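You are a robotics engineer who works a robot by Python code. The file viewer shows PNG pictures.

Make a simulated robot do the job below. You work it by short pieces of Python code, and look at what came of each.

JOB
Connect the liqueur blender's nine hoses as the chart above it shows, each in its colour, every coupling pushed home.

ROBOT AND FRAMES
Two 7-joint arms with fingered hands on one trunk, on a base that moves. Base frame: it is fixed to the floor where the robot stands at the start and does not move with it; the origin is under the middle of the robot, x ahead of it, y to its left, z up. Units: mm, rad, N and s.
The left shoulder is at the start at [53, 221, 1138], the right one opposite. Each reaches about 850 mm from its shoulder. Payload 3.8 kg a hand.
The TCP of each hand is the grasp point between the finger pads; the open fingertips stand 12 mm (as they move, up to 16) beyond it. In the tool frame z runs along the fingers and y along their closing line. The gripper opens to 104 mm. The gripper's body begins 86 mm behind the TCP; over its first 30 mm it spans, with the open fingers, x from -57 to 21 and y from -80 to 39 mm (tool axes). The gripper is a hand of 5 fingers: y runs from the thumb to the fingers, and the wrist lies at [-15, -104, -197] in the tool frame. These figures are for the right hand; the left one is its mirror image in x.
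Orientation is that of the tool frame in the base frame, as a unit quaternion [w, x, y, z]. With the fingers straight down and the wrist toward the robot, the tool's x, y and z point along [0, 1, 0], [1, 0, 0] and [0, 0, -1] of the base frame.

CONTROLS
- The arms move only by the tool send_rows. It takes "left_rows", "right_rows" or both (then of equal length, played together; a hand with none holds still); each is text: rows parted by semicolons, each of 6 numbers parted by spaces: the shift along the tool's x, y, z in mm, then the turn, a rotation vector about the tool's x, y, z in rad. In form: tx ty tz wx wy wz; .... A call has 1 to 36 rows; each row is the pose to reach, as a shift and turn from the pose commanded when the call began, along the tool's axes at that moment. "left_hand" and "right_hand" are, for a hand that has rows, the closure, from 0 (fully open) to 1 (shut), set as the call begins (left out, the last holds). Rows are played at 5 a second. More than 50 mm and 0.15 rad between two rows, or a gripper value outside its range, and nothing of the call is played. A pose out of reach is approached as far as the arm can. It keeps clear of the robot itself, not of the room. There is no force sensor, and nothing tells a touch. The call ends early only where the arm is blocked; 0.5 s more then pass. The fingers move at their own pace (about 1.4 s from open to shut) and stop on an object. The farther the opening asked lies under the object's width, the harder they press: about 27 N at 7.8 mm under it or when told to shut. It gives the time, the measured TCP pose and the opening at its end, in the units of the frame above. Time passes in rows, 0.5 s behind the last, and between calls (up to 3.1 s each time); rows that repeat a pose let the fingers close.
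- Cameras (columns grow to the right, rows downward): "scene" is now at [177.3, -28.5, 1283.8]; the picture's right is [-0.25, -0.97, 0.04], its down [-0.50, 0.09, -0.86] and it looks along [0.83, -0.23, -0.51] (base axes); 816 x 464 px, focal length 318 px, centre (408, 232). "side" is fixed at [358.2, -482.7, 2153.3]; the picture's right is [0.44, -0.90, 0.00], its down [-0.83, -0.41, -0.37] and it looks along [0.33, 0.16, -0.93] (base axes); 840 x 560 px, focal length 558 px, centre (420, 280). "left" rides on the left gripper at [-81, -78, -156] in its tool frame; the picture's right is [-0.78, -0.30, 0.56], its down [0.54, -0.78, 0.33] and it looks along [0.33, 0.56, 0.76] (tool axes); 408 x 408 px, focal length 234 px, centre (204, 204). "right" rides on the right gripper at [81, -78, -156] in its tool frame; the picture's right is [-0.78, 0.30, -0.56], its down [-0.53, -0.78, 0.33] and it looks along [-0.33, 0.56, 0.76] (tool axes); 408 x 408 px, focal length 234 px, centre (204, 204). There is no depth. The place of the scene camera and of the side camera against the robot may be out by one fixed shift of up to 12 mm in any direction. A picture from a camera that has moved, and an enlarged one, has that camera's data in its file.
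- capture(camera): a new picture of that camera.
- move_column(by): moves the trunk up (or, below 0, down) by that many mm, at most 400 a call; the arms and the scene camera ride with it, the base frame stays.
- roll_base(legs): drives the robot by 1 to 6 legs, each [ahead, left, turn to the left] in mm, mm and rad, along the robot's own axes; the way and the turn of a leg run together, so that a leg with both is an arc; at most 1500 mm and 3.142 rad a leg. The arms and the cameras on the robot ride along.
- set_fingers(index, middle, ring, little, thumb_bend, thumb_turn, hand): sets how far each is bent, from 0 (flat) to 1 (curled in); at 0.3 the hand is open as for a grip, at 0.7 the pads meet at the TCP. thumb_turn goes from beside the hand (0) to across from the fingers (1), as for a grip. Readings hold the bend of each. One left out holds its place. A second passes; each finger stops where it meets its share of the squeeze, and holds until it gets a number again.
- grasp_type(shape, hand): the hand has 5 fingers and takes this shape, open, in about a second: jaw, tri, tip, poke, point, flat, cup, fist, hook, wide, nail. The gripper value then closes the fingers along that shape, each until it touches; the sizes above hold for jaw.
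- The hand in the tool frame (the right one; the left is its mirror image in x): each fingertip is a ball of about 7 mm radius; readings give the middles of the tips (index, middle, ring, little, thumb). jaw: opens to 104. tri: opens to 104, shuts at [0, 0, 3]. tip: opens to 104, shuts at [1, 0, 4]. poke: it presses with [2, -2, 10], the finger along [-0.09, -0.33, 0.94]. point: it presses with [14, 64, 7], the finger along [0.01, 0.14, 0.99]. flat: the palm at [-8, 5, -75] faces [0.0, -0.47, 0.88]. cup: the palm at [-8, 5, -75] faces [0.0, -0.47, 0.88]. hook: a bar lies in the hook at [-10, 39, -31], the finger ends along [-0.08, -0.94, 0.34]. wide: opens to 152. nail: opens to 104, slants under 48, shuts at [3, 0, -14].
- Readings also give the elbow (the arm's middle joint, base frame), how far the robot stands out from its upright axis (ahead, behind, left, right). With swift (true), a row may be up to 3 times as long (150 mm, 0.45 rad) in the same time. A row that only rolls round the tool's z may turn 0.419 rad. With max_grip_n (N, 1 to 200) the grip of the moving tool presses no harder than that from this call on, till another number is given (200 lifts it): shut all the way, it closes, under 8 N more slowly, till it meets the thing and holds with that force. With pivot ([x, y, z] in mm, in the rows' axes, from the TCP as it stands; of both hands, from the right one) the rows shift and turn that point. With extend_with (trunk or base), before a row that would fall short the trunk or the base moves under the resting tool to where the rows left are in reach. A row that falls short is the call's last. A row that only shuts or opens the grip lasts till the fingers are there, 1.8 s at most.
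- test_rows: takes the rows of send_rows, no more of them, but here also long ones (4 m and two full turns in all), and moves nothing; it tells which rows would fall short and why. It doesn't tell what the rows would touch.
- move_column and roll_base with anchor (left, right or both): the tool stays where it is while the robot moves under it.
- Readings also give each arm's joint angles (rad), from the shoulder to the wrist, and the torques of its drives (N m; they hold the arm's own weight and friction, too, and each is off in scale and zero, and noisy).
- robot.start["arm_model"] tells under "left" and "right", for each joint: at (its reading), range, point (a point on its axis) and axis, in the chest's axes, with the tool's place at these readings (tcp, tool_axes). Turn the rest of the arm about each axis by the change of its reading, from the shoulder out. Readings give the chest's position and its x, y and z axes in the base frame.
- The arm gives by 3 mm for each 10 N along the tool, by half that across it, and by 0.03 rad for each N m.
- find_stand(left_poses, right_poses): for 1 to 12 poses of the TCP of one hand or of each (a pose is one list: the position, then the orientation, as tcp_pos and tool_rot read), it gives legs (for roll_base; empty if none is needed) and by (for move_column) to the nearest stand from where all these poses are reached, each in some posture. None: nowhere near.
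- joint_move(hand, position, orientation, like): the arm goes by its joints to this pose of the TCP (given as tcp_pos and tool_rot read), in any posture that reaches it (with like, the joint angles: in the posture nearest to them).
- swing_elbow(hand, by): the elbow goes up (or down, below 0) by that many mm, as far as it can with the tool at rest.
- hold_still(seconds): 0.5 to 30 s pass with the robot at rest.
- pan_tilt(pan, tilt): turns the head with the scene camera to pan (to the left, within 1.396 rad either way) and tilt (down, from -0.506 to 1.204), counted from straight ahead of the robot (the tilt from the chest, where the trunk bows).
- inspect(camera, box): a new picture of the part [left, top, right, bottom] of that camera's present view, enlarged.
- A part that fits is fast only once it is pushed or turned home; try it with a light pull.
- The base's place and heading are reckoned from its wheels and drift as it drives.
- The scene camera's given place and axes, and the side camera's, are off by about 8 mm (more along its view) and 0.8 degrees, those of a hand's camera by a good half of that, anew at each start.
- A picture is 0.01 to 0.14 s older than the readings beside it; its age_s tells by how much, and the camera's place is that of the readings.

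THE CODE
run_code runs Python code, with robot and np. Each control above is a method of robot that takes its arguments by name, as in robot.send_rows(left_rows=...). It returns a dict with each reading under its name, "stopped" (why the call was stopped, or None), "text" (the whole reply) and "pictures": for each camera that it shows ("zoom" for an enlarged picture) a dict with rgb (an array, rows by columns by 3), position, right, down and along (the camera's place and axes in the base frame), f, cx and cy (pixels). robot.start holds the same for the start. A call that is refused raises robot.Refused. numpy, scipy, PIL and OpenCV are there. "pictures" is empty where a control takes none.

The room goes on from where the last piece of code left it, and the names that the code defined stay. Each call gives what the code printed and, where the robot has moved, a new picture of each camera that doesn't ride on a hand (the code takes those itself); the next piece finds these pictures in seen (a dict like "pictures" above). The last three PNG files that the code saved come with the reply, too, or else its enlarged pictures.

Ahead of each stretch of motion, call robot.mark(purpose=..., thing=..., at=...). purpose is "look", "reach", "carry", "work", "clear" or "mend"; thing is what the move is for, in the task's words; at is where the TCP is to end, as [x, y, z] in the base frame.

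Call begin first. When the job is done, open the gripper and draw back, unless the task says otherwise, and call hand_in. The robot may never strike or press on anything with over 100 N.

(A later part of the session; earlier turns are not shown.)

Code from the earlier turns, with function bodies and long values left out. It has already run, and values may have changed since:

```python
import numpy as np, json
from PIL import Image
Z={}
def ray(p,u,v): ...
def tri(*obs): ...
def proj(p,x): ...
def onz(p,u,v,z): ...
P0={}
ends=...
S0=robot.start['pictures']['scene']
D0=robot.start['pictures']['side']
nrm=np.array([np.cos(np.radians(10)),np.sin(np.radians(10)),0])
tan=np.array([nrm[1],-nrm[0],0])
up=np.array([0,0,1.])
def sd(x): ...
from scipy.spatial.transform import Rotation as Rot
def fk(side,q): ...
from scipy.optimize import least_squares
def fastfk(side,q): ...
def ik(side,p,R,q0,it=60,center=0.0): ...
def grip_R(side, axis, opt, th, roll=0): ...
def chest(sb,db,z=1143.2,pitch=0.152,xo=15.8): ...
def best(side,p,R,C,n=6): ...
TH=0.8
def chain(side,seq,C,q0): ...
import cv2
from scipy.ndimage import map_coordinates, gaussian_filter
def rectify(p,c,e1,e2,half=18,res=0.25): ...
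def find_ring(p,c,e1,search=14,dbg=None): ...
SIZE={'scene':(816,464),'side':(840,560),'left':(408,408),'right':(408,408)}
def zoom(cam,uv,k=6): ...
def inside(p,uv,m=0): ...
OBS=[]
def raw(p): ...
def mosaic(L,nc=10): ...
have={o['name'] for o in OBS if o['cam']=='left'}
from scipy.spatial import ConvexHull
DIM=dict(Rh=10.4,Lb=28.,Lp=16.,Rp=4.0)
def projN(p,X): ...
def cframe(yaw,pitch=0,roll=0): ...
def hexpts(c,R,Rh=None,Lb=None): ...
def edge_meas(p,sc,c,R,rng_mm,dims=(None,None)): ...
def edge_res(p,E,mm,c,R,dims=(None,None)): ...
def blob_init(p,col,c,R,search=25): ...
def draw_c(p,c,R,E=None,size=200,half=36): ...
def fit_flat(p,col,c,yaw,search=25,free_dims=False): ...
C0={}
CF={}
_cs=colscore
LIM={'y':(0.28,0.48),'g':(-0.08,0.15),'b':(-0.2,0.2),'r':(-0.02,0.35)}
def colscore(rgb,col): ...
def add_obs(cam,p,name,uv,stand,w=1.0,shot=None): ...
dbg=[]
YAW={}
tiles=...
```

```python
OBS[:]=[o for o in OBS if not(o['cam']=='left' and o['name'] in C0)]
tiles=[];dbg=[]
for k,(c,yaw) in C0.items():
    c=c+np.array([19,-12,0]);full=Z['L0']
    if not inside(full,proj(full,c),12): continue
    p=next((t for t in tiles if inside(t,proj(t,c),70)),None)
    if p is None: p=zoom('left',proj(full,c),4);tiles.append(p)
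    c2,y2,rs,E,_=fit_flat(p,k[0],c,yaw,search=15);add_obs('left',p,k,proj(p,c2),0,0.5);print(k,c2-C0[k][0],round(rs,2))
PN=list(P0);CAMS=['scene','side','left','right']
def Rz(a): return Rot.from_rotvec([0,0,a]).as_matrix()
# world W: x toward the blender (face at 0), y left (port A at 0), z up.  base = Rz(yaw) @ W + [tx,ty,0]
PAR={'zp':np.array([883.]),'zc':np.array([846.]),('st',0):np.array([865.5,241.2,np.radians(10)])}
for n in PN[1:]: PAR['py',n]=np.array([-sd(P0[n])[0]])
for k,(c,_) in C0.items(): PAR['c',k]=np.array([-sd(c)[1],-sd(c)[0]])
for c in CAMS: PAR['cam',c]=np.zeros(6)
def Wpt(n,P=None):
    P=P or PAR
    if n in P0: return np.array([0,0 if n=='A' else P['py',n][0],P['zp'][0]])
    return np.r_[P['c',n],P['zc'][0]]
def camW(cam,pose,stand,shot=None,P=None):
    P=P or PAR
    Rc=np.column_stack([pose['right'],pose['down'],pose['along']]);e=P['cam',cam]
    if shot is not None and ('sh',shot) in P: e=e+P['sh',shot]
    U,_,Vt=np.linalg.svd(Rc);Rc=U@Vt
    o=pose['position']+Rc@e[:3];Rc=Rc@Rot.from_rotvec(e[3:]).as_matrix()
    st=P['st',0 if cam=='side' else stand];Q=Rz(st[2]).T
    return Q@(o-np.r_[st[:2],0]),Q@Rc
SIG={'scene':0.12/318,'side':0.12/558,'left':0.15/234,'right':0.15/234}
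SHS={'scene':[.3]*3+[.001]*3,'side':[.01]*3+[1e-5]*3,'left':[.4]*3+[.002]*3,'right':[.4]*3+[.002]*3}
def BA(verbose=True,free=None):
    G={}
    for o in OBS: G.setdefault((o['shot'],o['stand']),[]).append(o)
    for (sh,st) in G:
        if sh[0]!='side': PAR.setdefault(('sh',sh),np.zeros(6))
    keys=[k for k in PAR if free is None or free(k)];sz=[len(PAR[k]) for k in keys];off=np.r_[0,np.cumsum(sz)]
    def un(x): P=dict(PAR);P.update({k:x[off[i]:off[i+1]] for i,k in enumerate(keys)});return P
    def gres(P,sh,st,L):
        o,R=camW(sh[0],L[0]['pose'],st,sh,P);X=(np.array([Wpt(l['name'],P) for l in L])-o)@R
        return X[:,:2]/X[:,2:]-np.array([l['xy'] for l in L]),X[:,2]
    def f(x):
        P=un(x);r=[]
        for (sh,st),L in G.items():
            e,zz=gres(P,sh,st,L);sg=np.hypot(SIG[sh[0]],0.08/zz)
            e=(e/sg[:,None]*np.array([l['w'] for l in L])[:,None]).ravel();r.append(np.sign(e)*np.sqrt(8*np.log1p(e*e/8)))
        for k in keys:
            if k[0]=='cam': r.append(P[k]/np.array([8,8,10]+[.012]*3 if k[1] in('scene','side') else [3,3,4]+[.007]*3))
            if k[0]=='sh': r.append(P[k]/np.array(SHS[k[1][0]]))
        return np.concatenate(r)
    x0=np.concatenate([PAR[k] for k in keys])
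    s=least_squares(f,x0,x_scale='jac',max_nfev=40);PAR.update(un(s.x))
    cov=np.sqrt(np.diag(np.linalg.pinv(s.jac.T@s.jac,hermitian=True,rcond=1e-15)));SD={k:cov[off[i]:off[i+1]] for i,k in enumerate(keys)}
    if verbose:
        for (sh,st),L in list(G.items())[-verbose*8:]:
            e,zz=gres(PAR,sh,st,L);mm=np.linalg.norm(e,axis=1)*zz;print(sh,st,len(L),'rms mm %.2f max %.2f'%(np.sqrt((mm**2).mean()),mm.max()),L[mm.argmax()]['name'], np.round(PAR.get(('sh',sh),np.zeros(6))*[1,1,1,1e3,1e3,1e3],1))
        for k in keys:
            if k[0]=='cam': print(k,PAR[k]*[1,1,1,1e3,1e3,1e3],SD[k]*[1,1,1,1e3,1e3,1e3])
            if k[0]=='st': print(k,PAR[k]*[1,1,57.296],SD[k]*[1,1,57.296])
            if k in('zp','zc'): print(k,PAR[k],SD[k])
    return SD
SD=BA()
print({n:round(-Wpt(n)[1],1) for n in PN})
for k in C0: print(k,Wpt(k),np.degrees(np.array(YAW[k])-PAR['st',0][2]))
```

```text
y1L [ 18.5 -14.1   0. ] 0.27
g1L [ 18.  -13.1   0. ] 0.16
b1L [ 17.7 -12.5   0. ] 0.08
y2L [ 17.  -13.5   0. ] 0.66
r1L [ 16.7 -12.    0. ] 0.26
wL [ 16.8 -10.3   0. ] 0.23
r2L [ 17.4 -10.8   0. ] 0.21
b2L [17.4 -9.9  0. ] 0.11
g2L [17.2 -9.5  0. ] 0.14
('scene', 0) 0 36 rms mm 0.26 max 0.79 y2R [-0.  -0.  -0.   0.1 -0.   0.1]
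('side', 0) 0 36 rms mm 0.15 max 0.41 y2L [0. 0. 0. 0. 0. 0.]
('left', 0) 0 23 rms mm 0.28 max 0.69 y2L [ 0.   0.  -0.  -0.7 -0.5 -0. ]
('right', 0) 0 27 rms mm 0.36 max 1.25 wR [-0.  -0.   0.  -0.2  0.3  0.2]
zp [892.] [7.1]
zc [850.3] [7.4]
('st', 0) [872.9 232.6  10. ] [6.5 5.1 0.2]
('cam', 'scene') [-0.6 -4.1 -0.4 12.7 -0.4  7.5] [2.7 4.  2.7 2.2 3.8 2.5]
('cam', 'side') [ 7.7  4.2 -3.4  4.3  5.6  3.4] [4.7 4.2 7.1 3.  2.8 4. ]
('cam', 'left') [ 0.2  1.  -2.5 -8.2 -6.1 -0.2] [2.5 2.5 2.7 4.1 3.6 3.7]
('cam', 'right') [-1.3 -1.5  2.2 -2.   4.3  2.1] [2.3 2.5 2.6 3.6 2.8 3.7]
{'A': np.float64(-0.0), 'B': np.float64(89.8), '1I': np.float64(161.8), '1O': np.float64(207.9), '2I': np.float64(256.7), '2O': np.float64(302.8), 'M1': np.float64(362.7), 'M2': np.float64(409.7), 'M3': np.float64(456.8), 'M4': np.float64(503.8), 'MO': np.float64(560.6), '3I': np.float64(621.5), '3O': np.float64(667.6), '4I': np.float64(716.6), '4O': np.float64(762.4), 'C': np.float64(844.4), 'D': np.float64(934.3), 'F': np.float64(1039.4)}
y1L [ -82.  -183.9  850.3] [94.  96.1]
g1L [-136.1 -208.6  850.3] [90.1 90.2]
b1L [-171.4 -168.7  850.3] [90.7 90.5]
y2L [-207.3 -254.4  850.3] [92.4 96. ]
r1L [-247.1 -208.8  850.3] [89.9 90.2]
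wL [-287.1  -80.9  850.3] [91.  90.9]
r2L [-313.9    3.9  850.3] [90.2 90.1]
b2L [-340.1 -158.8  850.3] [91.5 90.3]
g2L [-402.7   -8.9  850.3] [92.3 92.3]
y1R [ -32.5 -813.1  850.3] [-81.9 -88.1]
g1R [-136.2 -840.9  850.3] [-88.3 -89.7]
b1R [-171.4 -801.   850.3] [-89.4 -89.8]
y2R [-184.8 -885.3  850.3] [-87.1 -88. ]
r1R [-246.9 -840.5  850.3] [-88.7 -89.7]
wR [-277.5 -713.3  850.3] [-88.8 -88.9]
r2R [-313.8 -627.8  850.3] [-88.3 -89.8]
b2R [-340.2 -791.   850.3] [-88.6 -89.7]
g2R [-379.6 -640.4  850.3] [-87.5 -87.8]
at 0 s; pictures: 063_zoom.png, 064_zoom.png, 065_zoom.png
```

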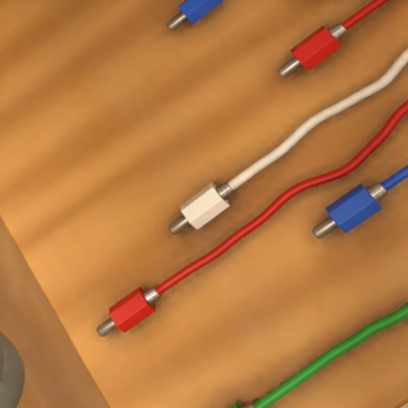

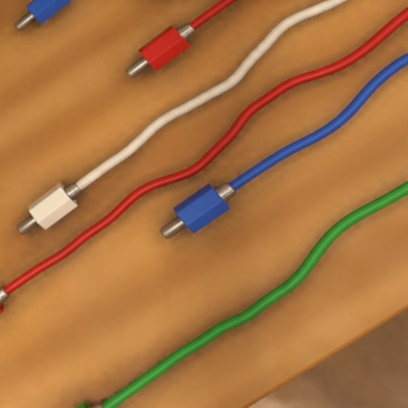

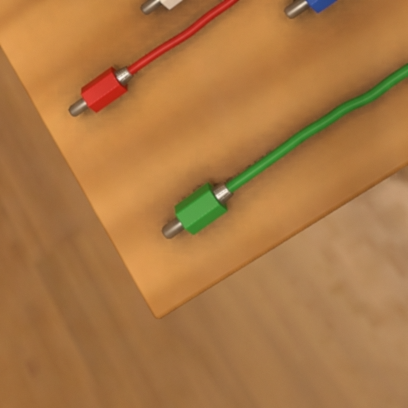

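```python
STAND=0;LAST=dict(robot.start)
def upd(r):
    LAST.update({k:v for k,v in r.items() if k not in('pictures',)})
    if r.get('stopped'): print('STOPPED',r['stopped'])
    return r
def W2B(x,st=None):
    s=PAR['st',STAND if st is None else st];return Rz(s[2])@np.asarray(x,float)+np.r_[s[:2],0]
def B2W(x,st=None):
    s=PAR['st',STAND if st is None else st];return Rz(s[2]).T@(np.asarray(x,float)-np.r_[s[:2],0])
def RB(): return Rz(PAR['st',STAND][2])
def leg_to(wx,wy,wh=0):
    x,y,h=LAST['robot x, y, heading'];t=W2B([wx,wy,0]);d=(Rz(h).T@(t-[x,y,0]))[:2];th=PAR['st',STAND][2]+wh-h
    V=np.eye(2) if abs(th)<1e-4 else np.array([[np.sin(th),np.cos(th)-1],[1-np.cos(th),np.sin(th)]])/th
    return [float(v) for v in np.r_[np.linalg.solve(V,d),th]]
robot.mark(purpose='reach',thing='first yellow hose',at=[float(v) for v in W2B([-82,-184,930])])
r=upd(robot.move_column(by=60));print(r['text'])
leg=leg_to(-700,-500);print(leg)
r=upd(robot.roll_base(legs=[leg]));print(r['text'])
r=upd(robot.pan_tilt(pan=0.0,tilt=0.78));print(r['text'])
```

```text
clock: 1.3
left_tcp_pos: [529.6, 27.9, 1472.2]
left_tool_rot: [0.018, 0.707, 0.707, 0.018]
left_width: 103.6
left_shape: jaw
left_bend: [0.3, 0.3, 0.3, 0.3, 0.3, 0.97]
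left_fingertips: [[-5.6, 58.3, 3.5], [10.6, 58.5, 4.3], [27.8, 59.8, 0.0], [43.0, 56.7, -19.3], [0.6, -58.4, 1.9]]
left_joint angles: [2.452, -0.248, -0.449, 0.18, 0.489, -1.826, 0.335]
left_joint torques: [10.33, 4.06, 1.59, 3.1, -0.36, 0.96, -0.13]
left_elbow: [207.8, 137.2, 1419.8]
right_tcp_pos: [356.1, -287.8, 1373.3]
right_tool_rot: [-0.001, 0.707, 0.707, 0.0]
right_width: 103.1
right_shape: jaw
right_bend: [0.3, 0.3, 0.3, 0.3, 0.3, 0.97]
right_fingertips: [[5.5, 58.8, 2.9], [-11.4, 58.4, 3.8], [-28.1, 59.4, -0.8], [-42.7, 57.1, -19.3], [0.4, -59.2, 1.7]]
right_joint angles: [2.386, 1.122, -1.189, 1.789, -1.426, 2.007, -2.435]
right_joint torques: [8.55, -5.73, 5.34, -2.27, -0.57, -0.44, -0.13]
right_elbow: [142.2, -470.2, 1309.6]
trunk travel left (down, up): [-276.0, 180.0]
robot x, y, heading: [-1.1, 3.9, 0.002]
stands out: [603.0, 316.0, 290.0, 545.0]
chest position: [-3.3, -0.6, 1205.1]
chest axes: [[0.9962, 0.0, -0.0869], [0.0, 1.0, 0.0003], [0.0869, -0.0003, 0.9962]]
head pan, tilt: [-0.253, 0.386]
the left hand was carried 26.0 mm aside
[236.46394620376233, -407.59069126671045, 0.17177895541347968]
clock: 4.7
left_tcp_pos: [778.8, -274.0, 1472.5]
left_tool_rot: [0.018, 0.646, 0.763, 0.02]
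left_width: 103.6
left_shape: jaw
left_bend: [0.3, 0.3, 0.3, 0.3, 0.3, 0.97]
left_fingertips: [[-5.6, 58.3, 3.5], [10.6, 58.5, 4.3], [27.8, 59.8, 0.0], [43.0, 56.7, -19.3], [0.6, -58.4, 1.9]]
left_joint angles: [2.485, -0.258, -0.51, 0.122, 0.557, -1.799, 0.325]
left_joint torques: [9.51, 3.63, 1.46, 2.77, -0.4, 1.1, -0.19]
left_elbow: [441.6, -224.2, 1426.6]
right_tcp_pos: [661.7, -615.5, 1373.3]
right_tool_rot: [0.0, 0.646, 0.764, 0.0]
right_width: 103.1
right_shape: jaw
right_bend: [0.3, 0.3, 0.3, 0.3, 0.3, 0.97]
right_fingertips: [[5.5, 58.8, 2.9], [-11.4, 58.4, 3.8], [-28.1, 59.4, -0.8], [-42.7, 57.1, -19.3], [0.4, -59.2, 1.7]]
right_joint angles: [2.388, 1.121, -1.189, 1.785, -1.426, 2.009, -2.435]
right_joint torques: [7.82, -5.46, 4.92, -2.32, -0.6, -0.53, -0.1]
right_elbow: [481.8, -828.5, 1313.4]
trunk travel left (down, up): [-277.0, 180.0]
robot x, y, heading: [263.8, -391.5, 0.168]
stands out: [601.0, 382.0, 344.0, 545.0]
chest position: [259.8, -390.7, 1204.6]
chest axes: [[0.9825, 0.1648, -0.0864], [-0.1654, 0.9862, 0.0], [0.0852, 0.0142, 0.9963]]
head pan, tilt: [-0.253, 0.386]
clock: 6.0
left_tcp_pos: [778.4, -273.9, 1472.7]
left_tool_rot: [0.018, 0.646, 0.763, 0.02]
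left_width: 103.6
left_shape: jaw
left_bend: [0.3, 0.3, 0.3, 0.3, 0.3, 0.97]
left_fingertips: [[-5.6, 58.3, 3.5], [10.6, 58.5, 4.3], [27.8, 59.8, 0.0], [43.0, 56.7, -19.3], [0.6, -58.4, 1.9]]
left_joint angles: [2.485, -0.258, -0.51, 0.122, 0.557, -1.799, 0.325]
left_joint torques: [9.84, 3.85, 1.15, 2.83, -0.33, 1.12, -0.14]
left_elbow: [441.6, -224.2, 1426.6]
right_tcp_pos: [661.6, -615.3, 1373.5]
right_tool_rot: [0.0, 0.646, 0.764, 0.0]
right_width: 103.1
right_shape: jaw
right_bend: [0.3, 0.3, 0.3, 0.3, 0.3, 0.97]
right_fingertips: [[5.5, 58.8, 2.9], [-11.4, 58.4, 3.8], [-28.1, 59.4, -0.8], [-42.7, 57.1, -19.3], [0.4, -59.2, 1.7]]
right_joint angles: [2.388, 1.119, -1.189, 1.785, -1.426, 2.009, -2.436]
right_joint torques: [8.15, -4.97, 5.1, -2.0, -0.59, -0.55, -0.06]
right_elbow: [481.8, -828.5, 1313.4]
trunk travel left (down, up): [-277.0, 180.0]
robot x, y, heading: [263.7, -391.4, 0.168]
stands out: [601.0, 382.0, 344.0, 545.0]
chest position: [259.5, -390.6, 1204.6]
chest axes: [[0.9826, 0.1648, -0.0862], [-0.1654, 0.9862, 0.0001], [0.085, 0.0142, 0.9963]]
head pan, tilt: [0.0, 0.78]
at 6 s; pictures: scene, side
```

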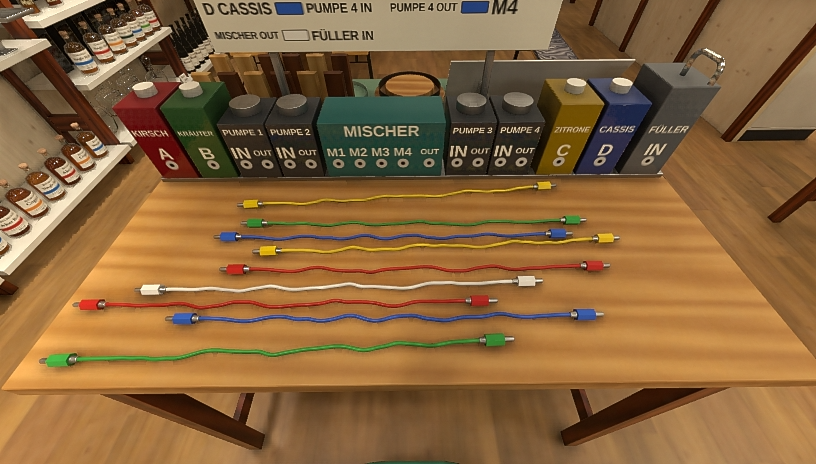

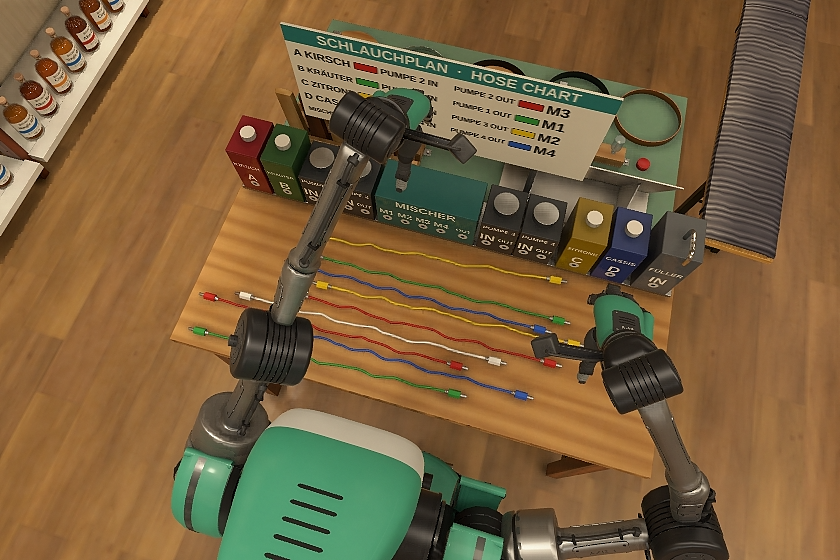

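```python
STAND=1;PAR['st',1]=PAR['st',0].copy();SHOT=1
EX,EY=np.array([1.,0,0]),np.array([0,1.,0])
def picW(p,cam,shot=None):
    o,R=camW(cam,raw(p),STAND,(cam,shot) if shot is not None else None);q=dict(p);q.update(position=o,right=R[:,0],down=R[:,1],along=R[:,2],rawp=p,cam=cam);return q
def cap(cam): return picW(robot.capture(camera=cam)['pictures'][cam],cam)
def zoomW(cam,uv,k=6): return picW(zoom(cam,uv,k),cam)
YW={k:(np.radians(90) if k[-1]=='L' else -np.radians(90)) for k in C0}
for k in C0: YW[k]=YAW[k][1]-PAR['st',0][2]
YW['y1R']=np.radians(-85.2);YW['y1L']=np.radians(94.7);YW['y2L']=np.radians(91.5)
FREEP=set(PN);LYING=set(C0)
def vis(p,X,m=10): return (X-p['position'])@p['along']>40 and inside(p,proj(p,X),m)
def survey(cam,ports=None,coups=None,k=4,search=12,shot=None,add=True,dbg=None,quiet=False):
    shot=SHOT if shot is None else shot
    full=cap(cam);tiles=[];got={}
    names=[n for n in PN if n in (FREEP if ports is None else ports)]+[n for n in C0 if n in (LYING if coups is None else coups)]
    for n in names:
        c=Wpt(n)
        if not vis(full,c,8): continue
        mm=full['f']/((c-full['position'])@full['along']);need=(14 if n in P0 else 20)+search*0.6
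        kk=min(k,min(SIZE[cam])/(2.3*need*mm))
        p=next((t for t in tiles if inside(t,proj(t,c),need*mm*t['f']/full['f'])),None)
        if p is None:
            if kk<1.3: p=full
            else:
                uv=proj(full,c);nb=[proj(full,Wpt(m)) for m in names if m not in got and vis(full,Wpt(m))]
                h=np.array(SIZE[cam])/kk/2-need*mm-2;nb=[u for u in nb if (np.abs(u-uv)<2*h).all()]
                ctr=np.clip(np.mean(nb,0) if nb else uv,uv-np.maximum(h,0),uv+np.maximum(h,0));p=zoomW(cam,ctr,kk);tiles.append(p)
        got[n]=None
        try:
            if n in P0:
                d=[];uv,sc,rs,r,off=find_ring(p,c,-EY,search=search,dbg=d);ok=sc>0.78 and rs<0.2 and abs(r-12.1)<0.6;w=1.0;info=(round(sc,2),round(rs,2),np.array(off));im=d[0]
            else:
                c2,y2,rs,E,_=fit_flat(p,n[0],c,YW[n],search=search);uv=proj(p,c2);ok=rs<0.3 and len(E)>40 and abs(y2-YW[n])<0.12;w=0.5 if n[0] in'gbr' else 0.3
                info=(len(E),round(rs,2),(c2-c)[:2],round(np.degrees(y2),1));im=draw_c(p,c2,cframe(y2),E,size=160)
        except Exception as ex: continue
        if ok:
            got[n]=info
            if add: add_obs(cam,p['rawp'],n,uv,STAND,w,shot)
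        if dbg is not None and ok: dbg.append(im)
    got={n:v for n,v in got.items() if v is not None}
    if not quiet: print(cam,{n:v[2].round(1).tolist() for n,v in got.items()})
    return got
dbg=[]
for cam in('scene','left','right'): survey(cam,search=16,dbg=dbg)
Image.fromarray(mosaic(dbg,12)).save('c.png')
SD=BA()
```

```text
scene {'A': [-1.7, -0.7], 'B': [-1.9, -0.4], '1I': [-2.0, -0.2], '1O': [-2.0, -0.0], '2I': [-2.0, 0.2], '2O': [-2.0, 0.3], 'M1': [-1.9, 0.5], 'M2': [-1.8, 0.7], 'M3': [-1.7, 0.8], 'M4': [-1.5, 1.0], 'MO': [-1.4, 1.2], '3I': [-1.1, 1.4], '3O': [-0.9, 1.5], '4I': [-0.6, 1.7], '4O': [-0.4, 1.8], 'C': [0.2, 2.1], 'D': [0.9, 2.4], 'F': [1.8, 2.9], 'y1L': [-0.2, 2.3], 'g1L': [0.3, 2.8], 'b1L': [0.4, 3.1], 'y2L': [-0.3, 2.3], 'r1L': [-0.2, 2.9], 'wL': [0.1, 3.4], 'r2L': [0.3, 3.5], 'b2L': [-0.6, 3.4], 'g2L': [-0.2, 3.7], 'y1R': [-2.8, 1.5], 'g1R': [-2.2, 1.8], 'b1R': [-2.3, 2.0], 'y2R': [-2.6, 1.8], 'r1R': [-2.8, 2.2], 'wR': [-2.3, 2.4], 'r2R': [-2.0, 2.1], 'b2R': [-2.8, 2.7], 'g2R': [-2.3, 2.3]}
left {'1I': [-10.7, 11.5], '1O': [-10.2, 12.0], '2I': [-9.8, 12.7], '2O': [-9.3, 13.2], 'M1': [-8.6, 13.9], 'M2': [-7.8, 14.4], 'M3': [-7.2, 15.1], 'M4': [-6.3, 15.6], 'MO': [-5.3, 16.3], '3I': [-4.0, 17.1], '3O': [-2.9, 17.7], '4I': [-1.8, 18.3], 'g1L': [-4.1, 4.9], 'b1L': [-3.8, 5.5], 'r1L': [-3.7, 5.5], 'wL': [-3.6, 6.0]}
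right {'M2': [-5.9, 5.5], 'M3': [-5.3, 5.7], 'M4': [-4.7, 5.8], 'MO': [-4.1, 5.9], '3I': [-3.3, 6.1], '3O': [-2.7, 6.1], '4I': [-2.0, 6.3], '4O': [-1.5, 6.3], 'F': [2.6, 7.1], 'y1R': [-4.7, 2.0], 'g1R': [-5.0, 1.8], 'b1R': [-5.2, 2.0], 'r1R': [-5.4, 2.0], 'wR': [-5.7, 1.9], 'r2R': [-5.1, 2.9], 'b2R': [-5.5, 2.4], 'g2R': [-5.2, 3.2]}
('scene', 0) 0 36 rms mm 0.29 max 0.84 y2R [ 0.1 -0.1  0.1  0.2 -0.   0.3]
('side', 0) 0 36 rms mm 0.17 max 0.39 g1L [0. 0. 0. 0. 0. 0.]
('left', 0) 0 23 rms mm 0.31 max 0.81 y2L [-0.   0.1  0.2 -2.  -1.2  1.4]
('right', 0) 0 27 rms mm 0.37 max 1.05 wR [ 0.1  0.1 -0.3  0.1  0.2  0.1]
('scene', 1) 1 36 rms mm 0.16 max 0.39 b1L [-0.1  0.1 -0.1 -0.1  0.  -0.2]
('left', 1) 1 16 rms mm 0.18 max 0.40 r1L [ 0.  -0.2 -0.2  1.3  0.9 -1.3]
('right', 1) 1 17 rms mm 0.34 max 1.00 wR [-0.2 -0.1  0.4 -0.3  0.3  0.3]
zp [887.8] [4.3]
zc [845.9] [4.5]
('st', 0) [876.7 233.5   9.8] [4.5 3.4 0.2]
('cam', 'scene') [-3.4 -1.2  2.2 13.2  1.9  8.5] [2.2 2.5 1.9 1.5 2.4 2.1]
('cam', 'side') [ 6.2  3.7 -2.   4.3  7.4  5.4] [4.1 3.8 4.6 2.6 2.1 2.9]
('cam', 'left') [-0.3 -1.2  0.4 -8.  -4.3  0.6] [2.4 2.1 2.1 2.9 3.  2.7]
('cam', 'right') [-4.9 -1.5  5.6 -2.3  6.4  4.7] [1.9 2.2 2.2 2.7 2.2 2.8]
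('st', 1) [873.8 236.6   9.7] [3.3 4.9 0.2]
at 6 s; pictures: c.png
```

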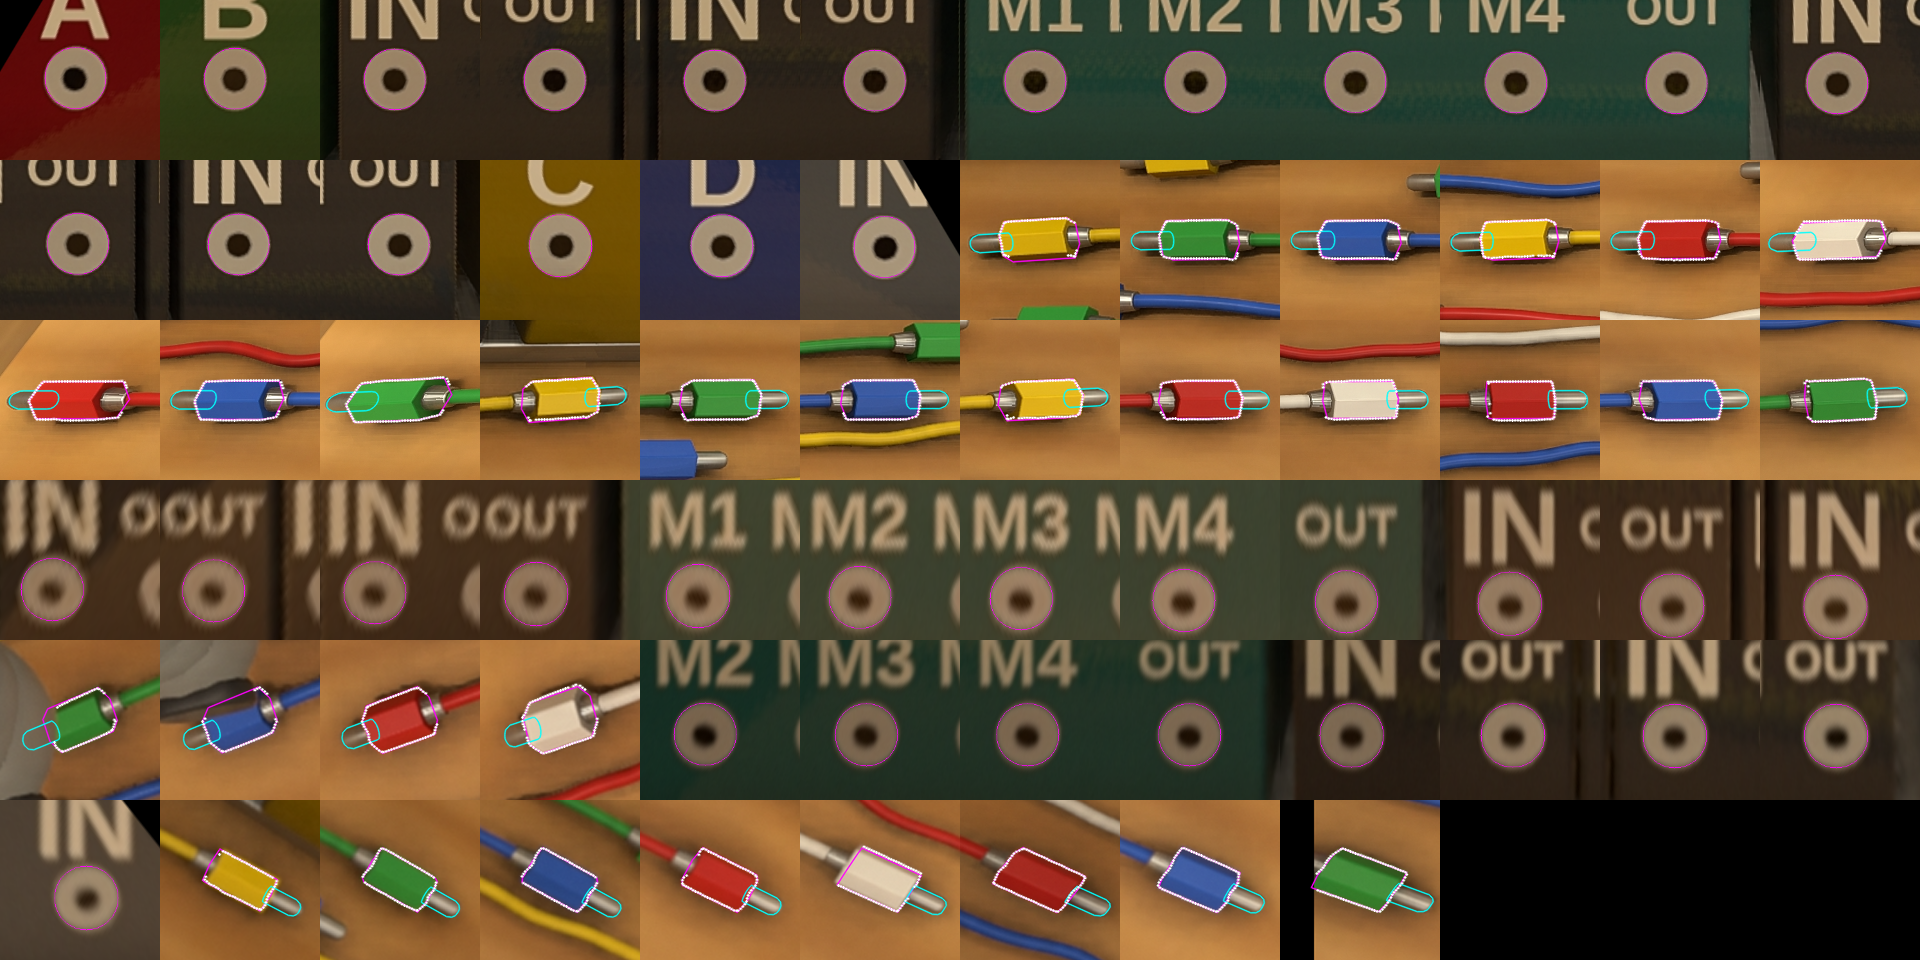

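```python
def quat(R): q=Rot.from_matrix(R).as_quat();return [float(q[3]),float(q[0]),float(q[1]),float(q[2])]
def qR(q): return Rot.from_quat([q[1],q[2],q[3],q[0]]).as_matrix()
def chestW():
    Rc=Rot.from_matrix(np.array(LAST['chest axes']).T).as_matrix();return B2W(LAST['chest position']),RB().T@Rc
def tcpW(side): return B2W(LAST[side+'_tcp_pos']),RB().T@qR(LAST[side+'_tool_rot'])
def ax(y): return np.array([np.cos(y),np.sin(y),0])
print(chestW(),tcpW('left')[0],tcpW('right')[0])
c,Rc=chestW()
GO={'left':(Wpt('y1L')+[-25,-15,85],grip_R('left',ax(YW['y1L']),'B',TH)),'right':(Wpt('y1R')+[-80,15,100],grip_R('right',ax(YW['y1R']),'B',TH))}
LIKE={}
for s_,(p,R) in GO.items():
    q,e=ik(s_,Rc.T@(p-c),Rc.T@R,[0.8,0.7,-0.8,1.4,-0.1,-1.2,0.2]);LIKE[s_]=q;print(s_,np.round(q,2).tolist(),e)
    q0=np.array(LAST[s_+'_joint angles'])
    for a in np.linspace(0,1,9):
        x,Rt,pts,_=fastfk(s_,q0*(1-a)+q*a);print('  tcp',c+Rc@x,'wrist',c+Rc@pts[5],'elbow',c+Rc@pts[3])
```

```text
(array([-711. , -514.9, 1204.6]), array([[ 1. ,  0. ,  0.1],
       [-0. ,  1. , -0. ],
       [-0.1,  0. ,  1. ]])) [-179.8 -487.2 1472.7] [-352.4 -804.1 1373.5]
left [0.85, 0.54, -0.77, 1.53, -0.11, -1.62, 0.3] 1.2684353982360272e-05
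  tcp [-179.6 -488.2 1472.5] wrist [-294.3 -472.3 1663.9] elbow [-501.6 -382.7 1424.1]
  tcp [-119.4 -443.2 1427. ] wrist [-234.3 -442.  1619. ] elbow [-453.7 -355.6 1389. ]
  tcp [ -70.3 -396.  1367.5] wrist [-183.5 -413.9 1559.6] elbow [-415.6 -327.9 1342.4]
  tcp [ -35.8 -349.2 1297.5] wrist [-145.2 -389.6 1488.4] elbow [-390.2 -299.8 1287.5]
  tcp [ -18.  -305.2 1221.3] wrist [-121.9 -369.9 1408.6] elbow [-379.3 -271.6 1228.2]
  tcp [ -17.3 -266.5 1143.1] wrist [-115.2 -355.1 1323.7] elbow [-383.5 -243.6 1168.6]
  tcp [ -33.  -235.1 1066.8] wrist [-126.2 -345.4 1237.7] elbow [-402.  -215.9 1112.8]
  tcp [ -63.5 -212.4  995.3] wrist [-154.8 -340.1 1154.7] elbow [-433.2 -188.9 1064.6]
  tcp [-107.2 -199.2  930.9] wrist [-200.5 -338.4 1079.1] elbow [-474.2 -162.9 1027.1]
right [0.83, 0.57, -0.79, 1.67, -0.05, -1.59, 0.22] 2.7972775118841957e-05
  tcp [-353.3 -803.5 1374.9] wrist [-457.8 -818.2 1572.1] elbow [-566.8 -987.1 1311.2]
  tcp [-298.1 -678.6 1377.4] wrist [-397.6 -797.5 1538.7] elbow [-534.2 -976.4 1298.3]
  tcp [-272.  -581.2 1414.5] wrist [-343.3 -777.5 1494.5] elbow [-503.8 -964.7 1276.2]
  tcp [-236.1 -545.1 1470.2] wrist [-297.  -758.3 1440.9] elbow [-478.2 -952.  1245.6]
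  tcp [-165.6 -575.9 1498.3] wrist [-260.3 -740.  1379.5] elbow [-459.5 -938.4 1207.9]
  tcp [ -74.8 -650.2 1451. ] wrist [-234.3 -722.8 1312.1] elbow [-449.5 -923.9 1164.8]
  tcp [ -10.3 -730.3 1315.1] wrist [-219.9 -706.8 1240.7] elbow [-449.5 -908.7 1118.5]
  tcp [ -18.4 -784.5 1125.4] wrist [-217.6 -691.9 1167.4] elbow [-460.4 -892.7 1071.7]
  tcp [-112.6 -800.   945.9] wrist [-227.6 -678.2 1094.1] elbow [-482.  -876.1 1026.8]
at 6 s; pictures: none, as the robot has not moved
```

```python
GO={'left':(np.array([-200,-205,960.]),grip_R('left',ax(YW['y1L']),'B',TH)),'right':(np.array([-215,-780,965.]),grip_R('right',ax(YW['y1R']),'B',TH))}
for s_,(p,R) in GO.items():
    q,e=ik(s_,Rc.T@(p-c),Rc.T@R,[0.7,0.7,-0.8,1.6,-0.1,-1.5,0.2]);LIKE[s_]=q;q0=np.array(LAST[s_+'_joint angles'])
    print(s_,np.round(q,2).tolist(),e,[ (c+Rc@fastfk(s_,q0*(1-a)+q*a)[0]).round().tolist() for a in (0.5,0.62,0.75,0.87)])
for s_ in('left','right'):
    p,R=GO[s_]
    robot.mark(purpose='reach',thing='first yellow hose, %s coupling'%s_,at=[float(v) for v in W2B(p)])
    r=upd(robot.grasp_type(shape='tip',hand=s_))
    r=upd(robot.joint_move(hand=s_,position=[float(v) for v in W2B(p)],orientation=quat(RB()@R),like=[float(v) for v in LIKE[s_]]))
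print(r['text']);print(tcpW('left')[0],tcpW('right')[0])
```

```text
left [0.68, 0.7, -0.71, 1.97, -0.08, -1.85, 0.32] 9.748545261065293e-06 [[-45.0, -294.0, 1221.0], [-58.0, -257.0, 1147.0], [-91.0, -228.0, 1073.0], [-137.0, -211.0, 1013.0]]
right [0.67, 0.68, -0.76, 2.1, -0.08, -1.84, 0.27] 0.00027143428529453304 [[-217.0, -552.0, 1474.0], [-141.0, -621.0, 1433.0], [-86.0, -703.0, 1298.0], [-106.0, -756.0, 1128.0]]
clock: 18.0
left_tcp_pos: [711.8, 2.1, 960.2]
left_tool_rot: [-0.307, 0.565, 0.728, 0.238]
left_width: 104.1
left_shape: tip
left_bend: [0.3, 0.93, 0.95, 0.96, 0.3, 0.97]
left_fingertips: [[0.2, 58.6, 2.2], [9.4, -3.8, -46.7], [25.0, -7.1, -54.9], [37.9, -8.0, -61.2], [-0.3, -59.9, 1.7]]
left_joint angles: [0.667, 0.682, -0.689, 1.972, -0.101, -1.85, 0.3]
left_joint torques: [8.92, 2.94, 7.67, 2.79, -1.23, 0.3, -0.16]
left_elbow: [382.6, 25.3, 1013.9]
right_tcp_pos: [793.7, -568.0, 964.5]
right_tool_rot: [0.307, 0.565, 0.728, -0.238]
right_width: 97.9
right_shape: tip
right_bend: [0.31, 0.93, 0.95, 0.96, 0.3, 0.97]
right_fingertips: [[0.5, 57.4, 1.7], [-9.4, -4.2, -46.7], [-25.0, -7.0, -55.1], [-35.9, -7.8, -61.7], [-0.3, -60.5, 2.8]]
right_joint angles: [0.644, 0.661, -0.737, 2.093, -0.108, -1.838, 0.248]
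right_joint torques: [11.23, 1.69, 6.39, 4.72, -0.93, 0.32, -0.04]
right_elbow: [508.6, -738.3, 1008.2]
trunk travel left (down, up): [-277.0, 180.0]
robot x, y, heading: [263.7, -391.4, 0.168]
stands out: [573.0, 382.0, 469.0, 460.0]
chest position: [259.5, -390.4, 1205.0]
chest axes: [[0.9826, 0.1648, -0.086], [-0.1654, 0.9862, 0.0], [0.0848, 0.0142, 0.9963]]
head pan, tilt: [0.002, 0.78]
[-199.1 -203.9  960.2] [-214.2 -779.6  964.5]
at 18 s; pictures: scene, side
```

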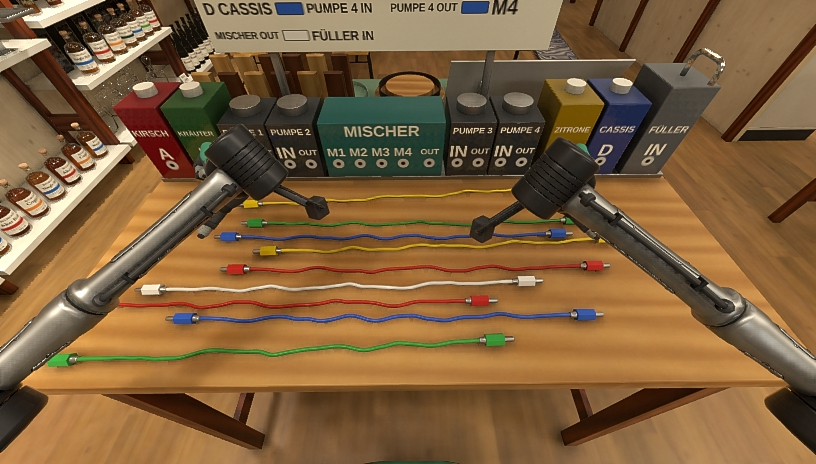

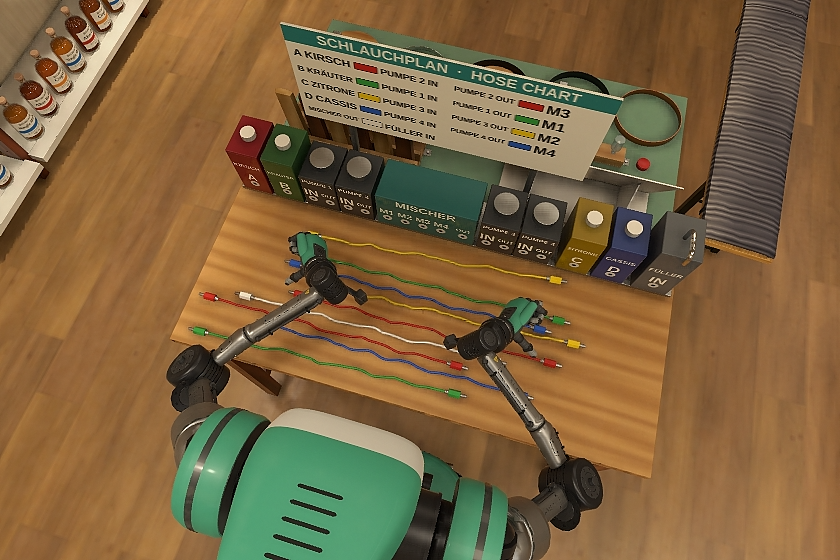

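```python
SHOT=2;dbg=[]
for cam in('left','right'): survey(cam,search=10,dbg=dbg)
SD=BA()
def both(name='h.png',k=2):
    a,b=cap('left'),cap('right');Image.fromarray(np.hstack([a['rgb'],b['rgb']])).resize((816*k,408*k),Image.LANCZOS).save(name);return a,b
Image.fromarray(mosaic(dbg,12)).save('c.png')
a,b=both()
sL=zoomW('side',(318,272),5);sR=zoomW('side',(505,330),5)
Image.fromarray(np.hstack([sL['rgb'],sR['rgb']])).save('s.png')
```

```text
left {'B': [-1.0, -3.9], '1I': [-1.5, -3.8], '1O': [-1.7, -3.7], '2I': [-2.0, -3.6], 'y1L': [5.4, 7.2], 'g1L': [4.4, 6.9], 'b1L': [3.6, 7.9], 'y2L': [2.6, 5.1], 'r1L': [1.9, 6.7], 'wL': [0.7, 10.8], 'r2L': [0.8, 9.7]}
right {'3O': [2.9, -1.1], '4I': [3.1, -1.1], '4O': [3.2, -1.1], 'C': [3.5, -1.0], 'D': [3.5, -0.8], 'F': [3.5, -0.7], 'y1R': [2.4, -5.3], 'g1R': [0.5, -4.9], 'b1R': [0.3, -4.9], 'y2R': [0.2, -5.5], 'r1R': [-0.9, -4.8]}
('side', 0) 0 36 rms mm 0.16 max 0.36 r1R [0. 0. 0. 0. 0. 0.]
('left', 0) 0 23 rms mm 0.32 max 0.71 y2L [-0.2  0.2  0.2 -2.1 -1.7  1.9]
('right', 0) 0 27 rms mm 0.36 max 0.96 r1R [ 0.1  0.2 -0.5  0.2 -0.2  0.1]
('scene', 1) 1 36 rms mm 0.16 max 0.34 g1R [-0.1  0.2 -0.2 -0.3 -0.2  0.1]
('left', 1) 1 16 rms mm 0.16 max 0.47 r1L [-0.  -0.1 -0.1  1.7  0.2 -0.9]
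('right', 1) 1 17 rms mm 0.38 max 1.03 wR [-0.2 -0.1  0.5 -0.4 -0.   0.5]
('left', 2) 1 11 rms mm 0.32 max 0.69 wL [ 0.2 -0.1 -0.2 -0.1  1.1 -0.8]
('right', 2) 1 11 rms mm 0.17 max 0.42 y1R [ 0.1 -0.2  0.1 -0.1  0.8 -0.2]
zp [891.9] [1.1]
zc [850.3] [1.1]
('st', 0) [875.6 232.8   9.7] [2.  1.2 0.1]
('cam', 'scene') [-4.  -4.2 -0.2 12.5  3.   9.5] [1.  1.4 1.3 1.2 1.7 1.4]
('cam', 'side') [ 5.1  3.2 -4.   4.1  7.5  7. ] [2.7 3.4 1.2 2.4 1.8 2. ]
('cam', 'left') [-0.3 -1.1 -2.9 -6.5 -5.3  1.3] [1.1 1.4 1.1 1.8 1.6 1.8]
('cam', 'right') [-3.2 -3.8  2.6 -4.6  6.5  5.1] [1.1 1.5 1.  2.  1.5 1.8]
('st', 1) [874.  235.6   9.6] [2.  1.1 0.1]
at 25 s; pictures: c.png, h.png, s.png
```

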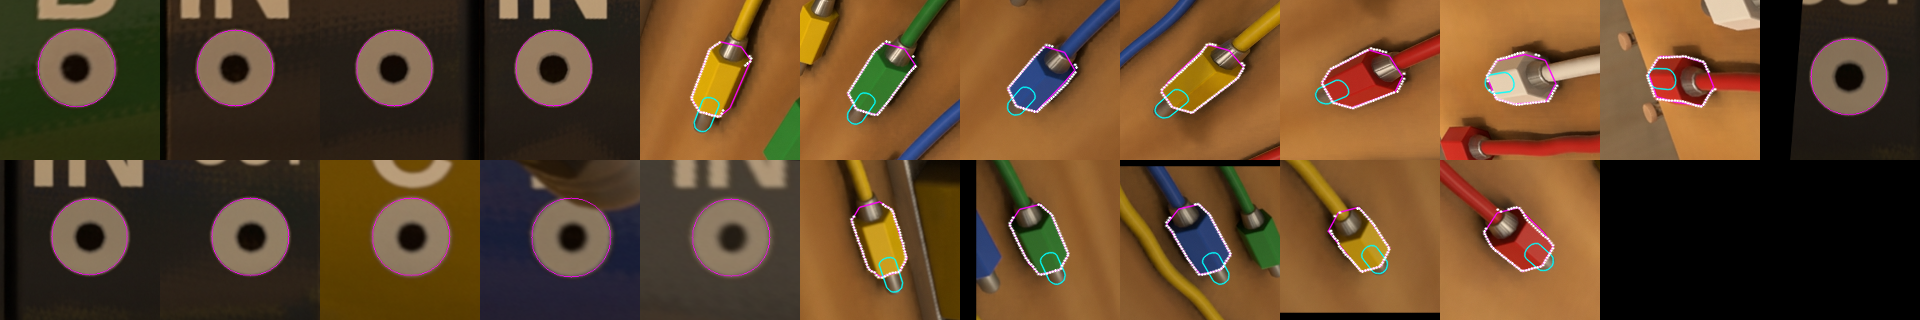

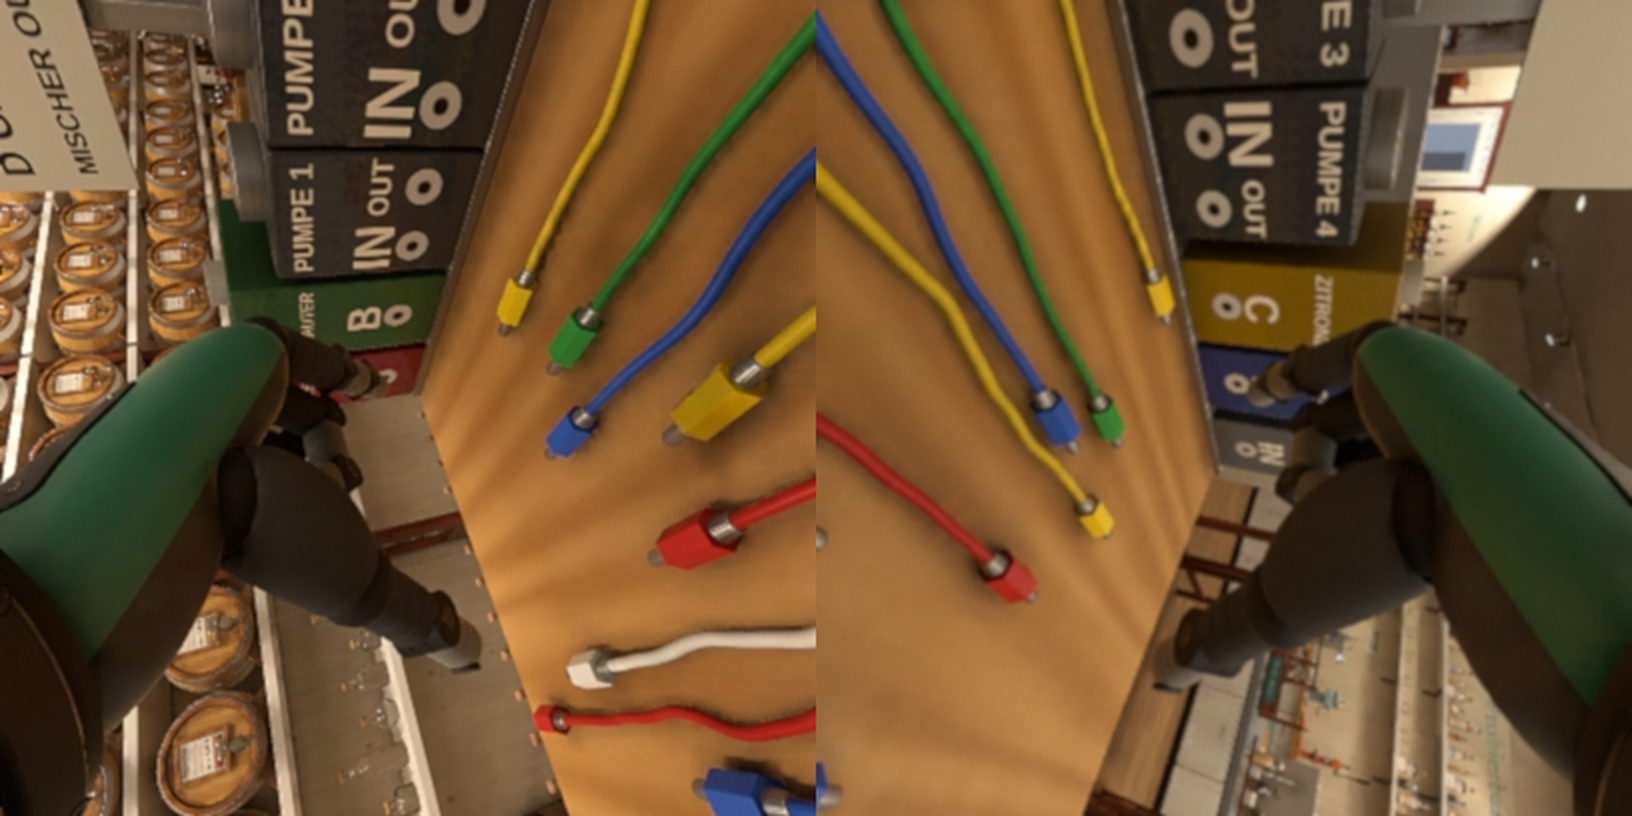

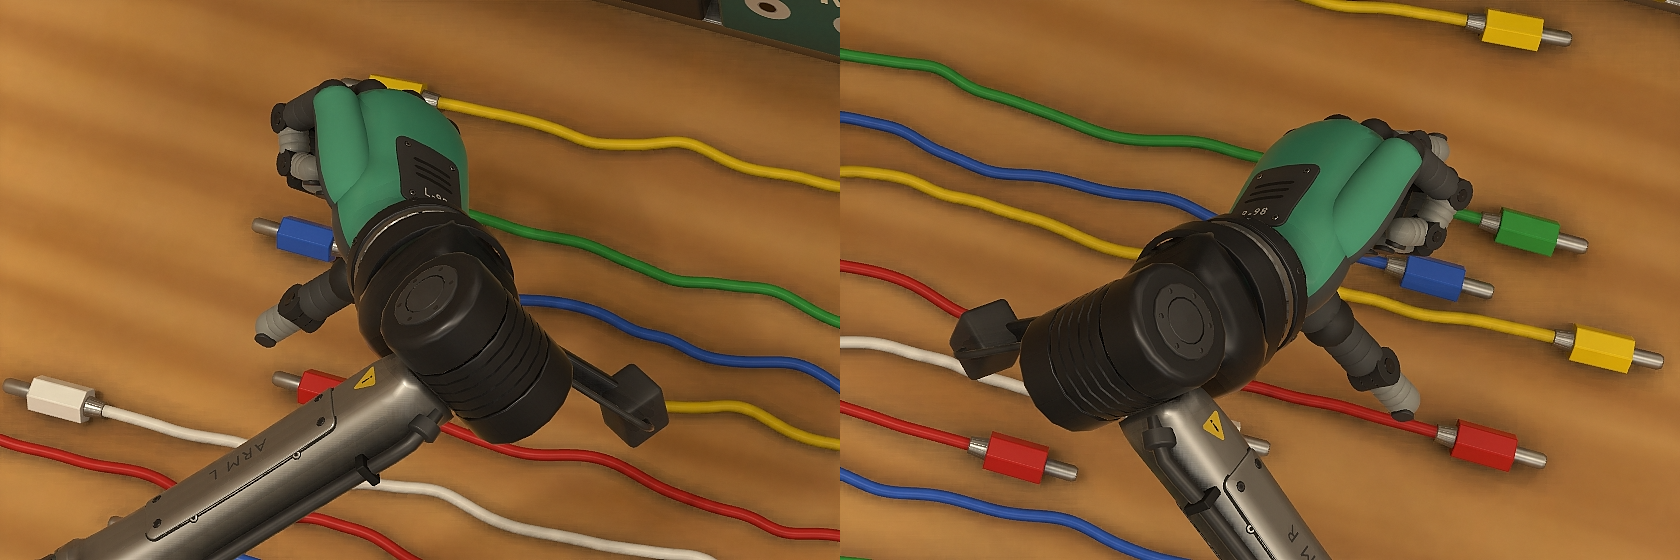

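```python
def intool(side,X): p,R=tcpW(side);return R.T@(X-p)
def on_tool_plane(side,p,u,v,axis,val):
    o,d=ray(p,u,v);t0,R=tcpW(side);n=R[:,axis];t=(val-(o-t0)@n)/(d@n);return o+t*d
zR=zoomW('side',proj(cap('side'),tcpW('right')[0]+[0,20,40]),10);zL=zoomW('side',proj(cap('side'),tcpW('left')[0]+[0,-20,40]),10)
out=[]
for side,p in(('left',zL),('right',zR)):
    im=p['rgb'].copy();t,R=tcpW(side)
    for f in LAST[side+'_fingertips']:
        X=t+R@np.array(f);u=proj(p,X);cv2.circle(im,(int(u[0]),int(u[1])),int(7*p['f']/((X-p['position'])@p['along'])),(255,0,255),1)
    u=proj(p,t);cv2.drawMarker(im,(int(u[0]),int(u[1])),(0,255,255));out.append(im)
Image.fromarray(np.hstack(out)).save('s.png')
print(camW('side',raw(D0),0)[0])
for side,p,pts in(('left',sL,[(279,118,44),(284,160,41),(316,95,45)]),('right',sR,[(625,192,-44),(598,235,-40),(575,145,-45)])):
    for u,v,x in pts:
        X=on_tool_plane(side,p,u,v,0,x);print(side,intool(side,X),X-tcpW(side)[0])
```

```text
[-633.8 -623.8 2155.8]
left [ 44.   23.8 -28.2] [22.9 12.5 51.2]
left [ 41.    1.6 -39.1] [ 1.6  0.8 56.7]
left [ 45.   28.9 -57.6] [29.7 -7.4 72.4]
right [-44.   22.3 -33. ] [22.8 -5.2 54.6]
right [-40.   -0.7 -42.9] [-1.   2.7 58.6]
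right [-45.   28.2 -73.1] [26.3 23.2 83.2]
at 27 s; pictures: s.png
```

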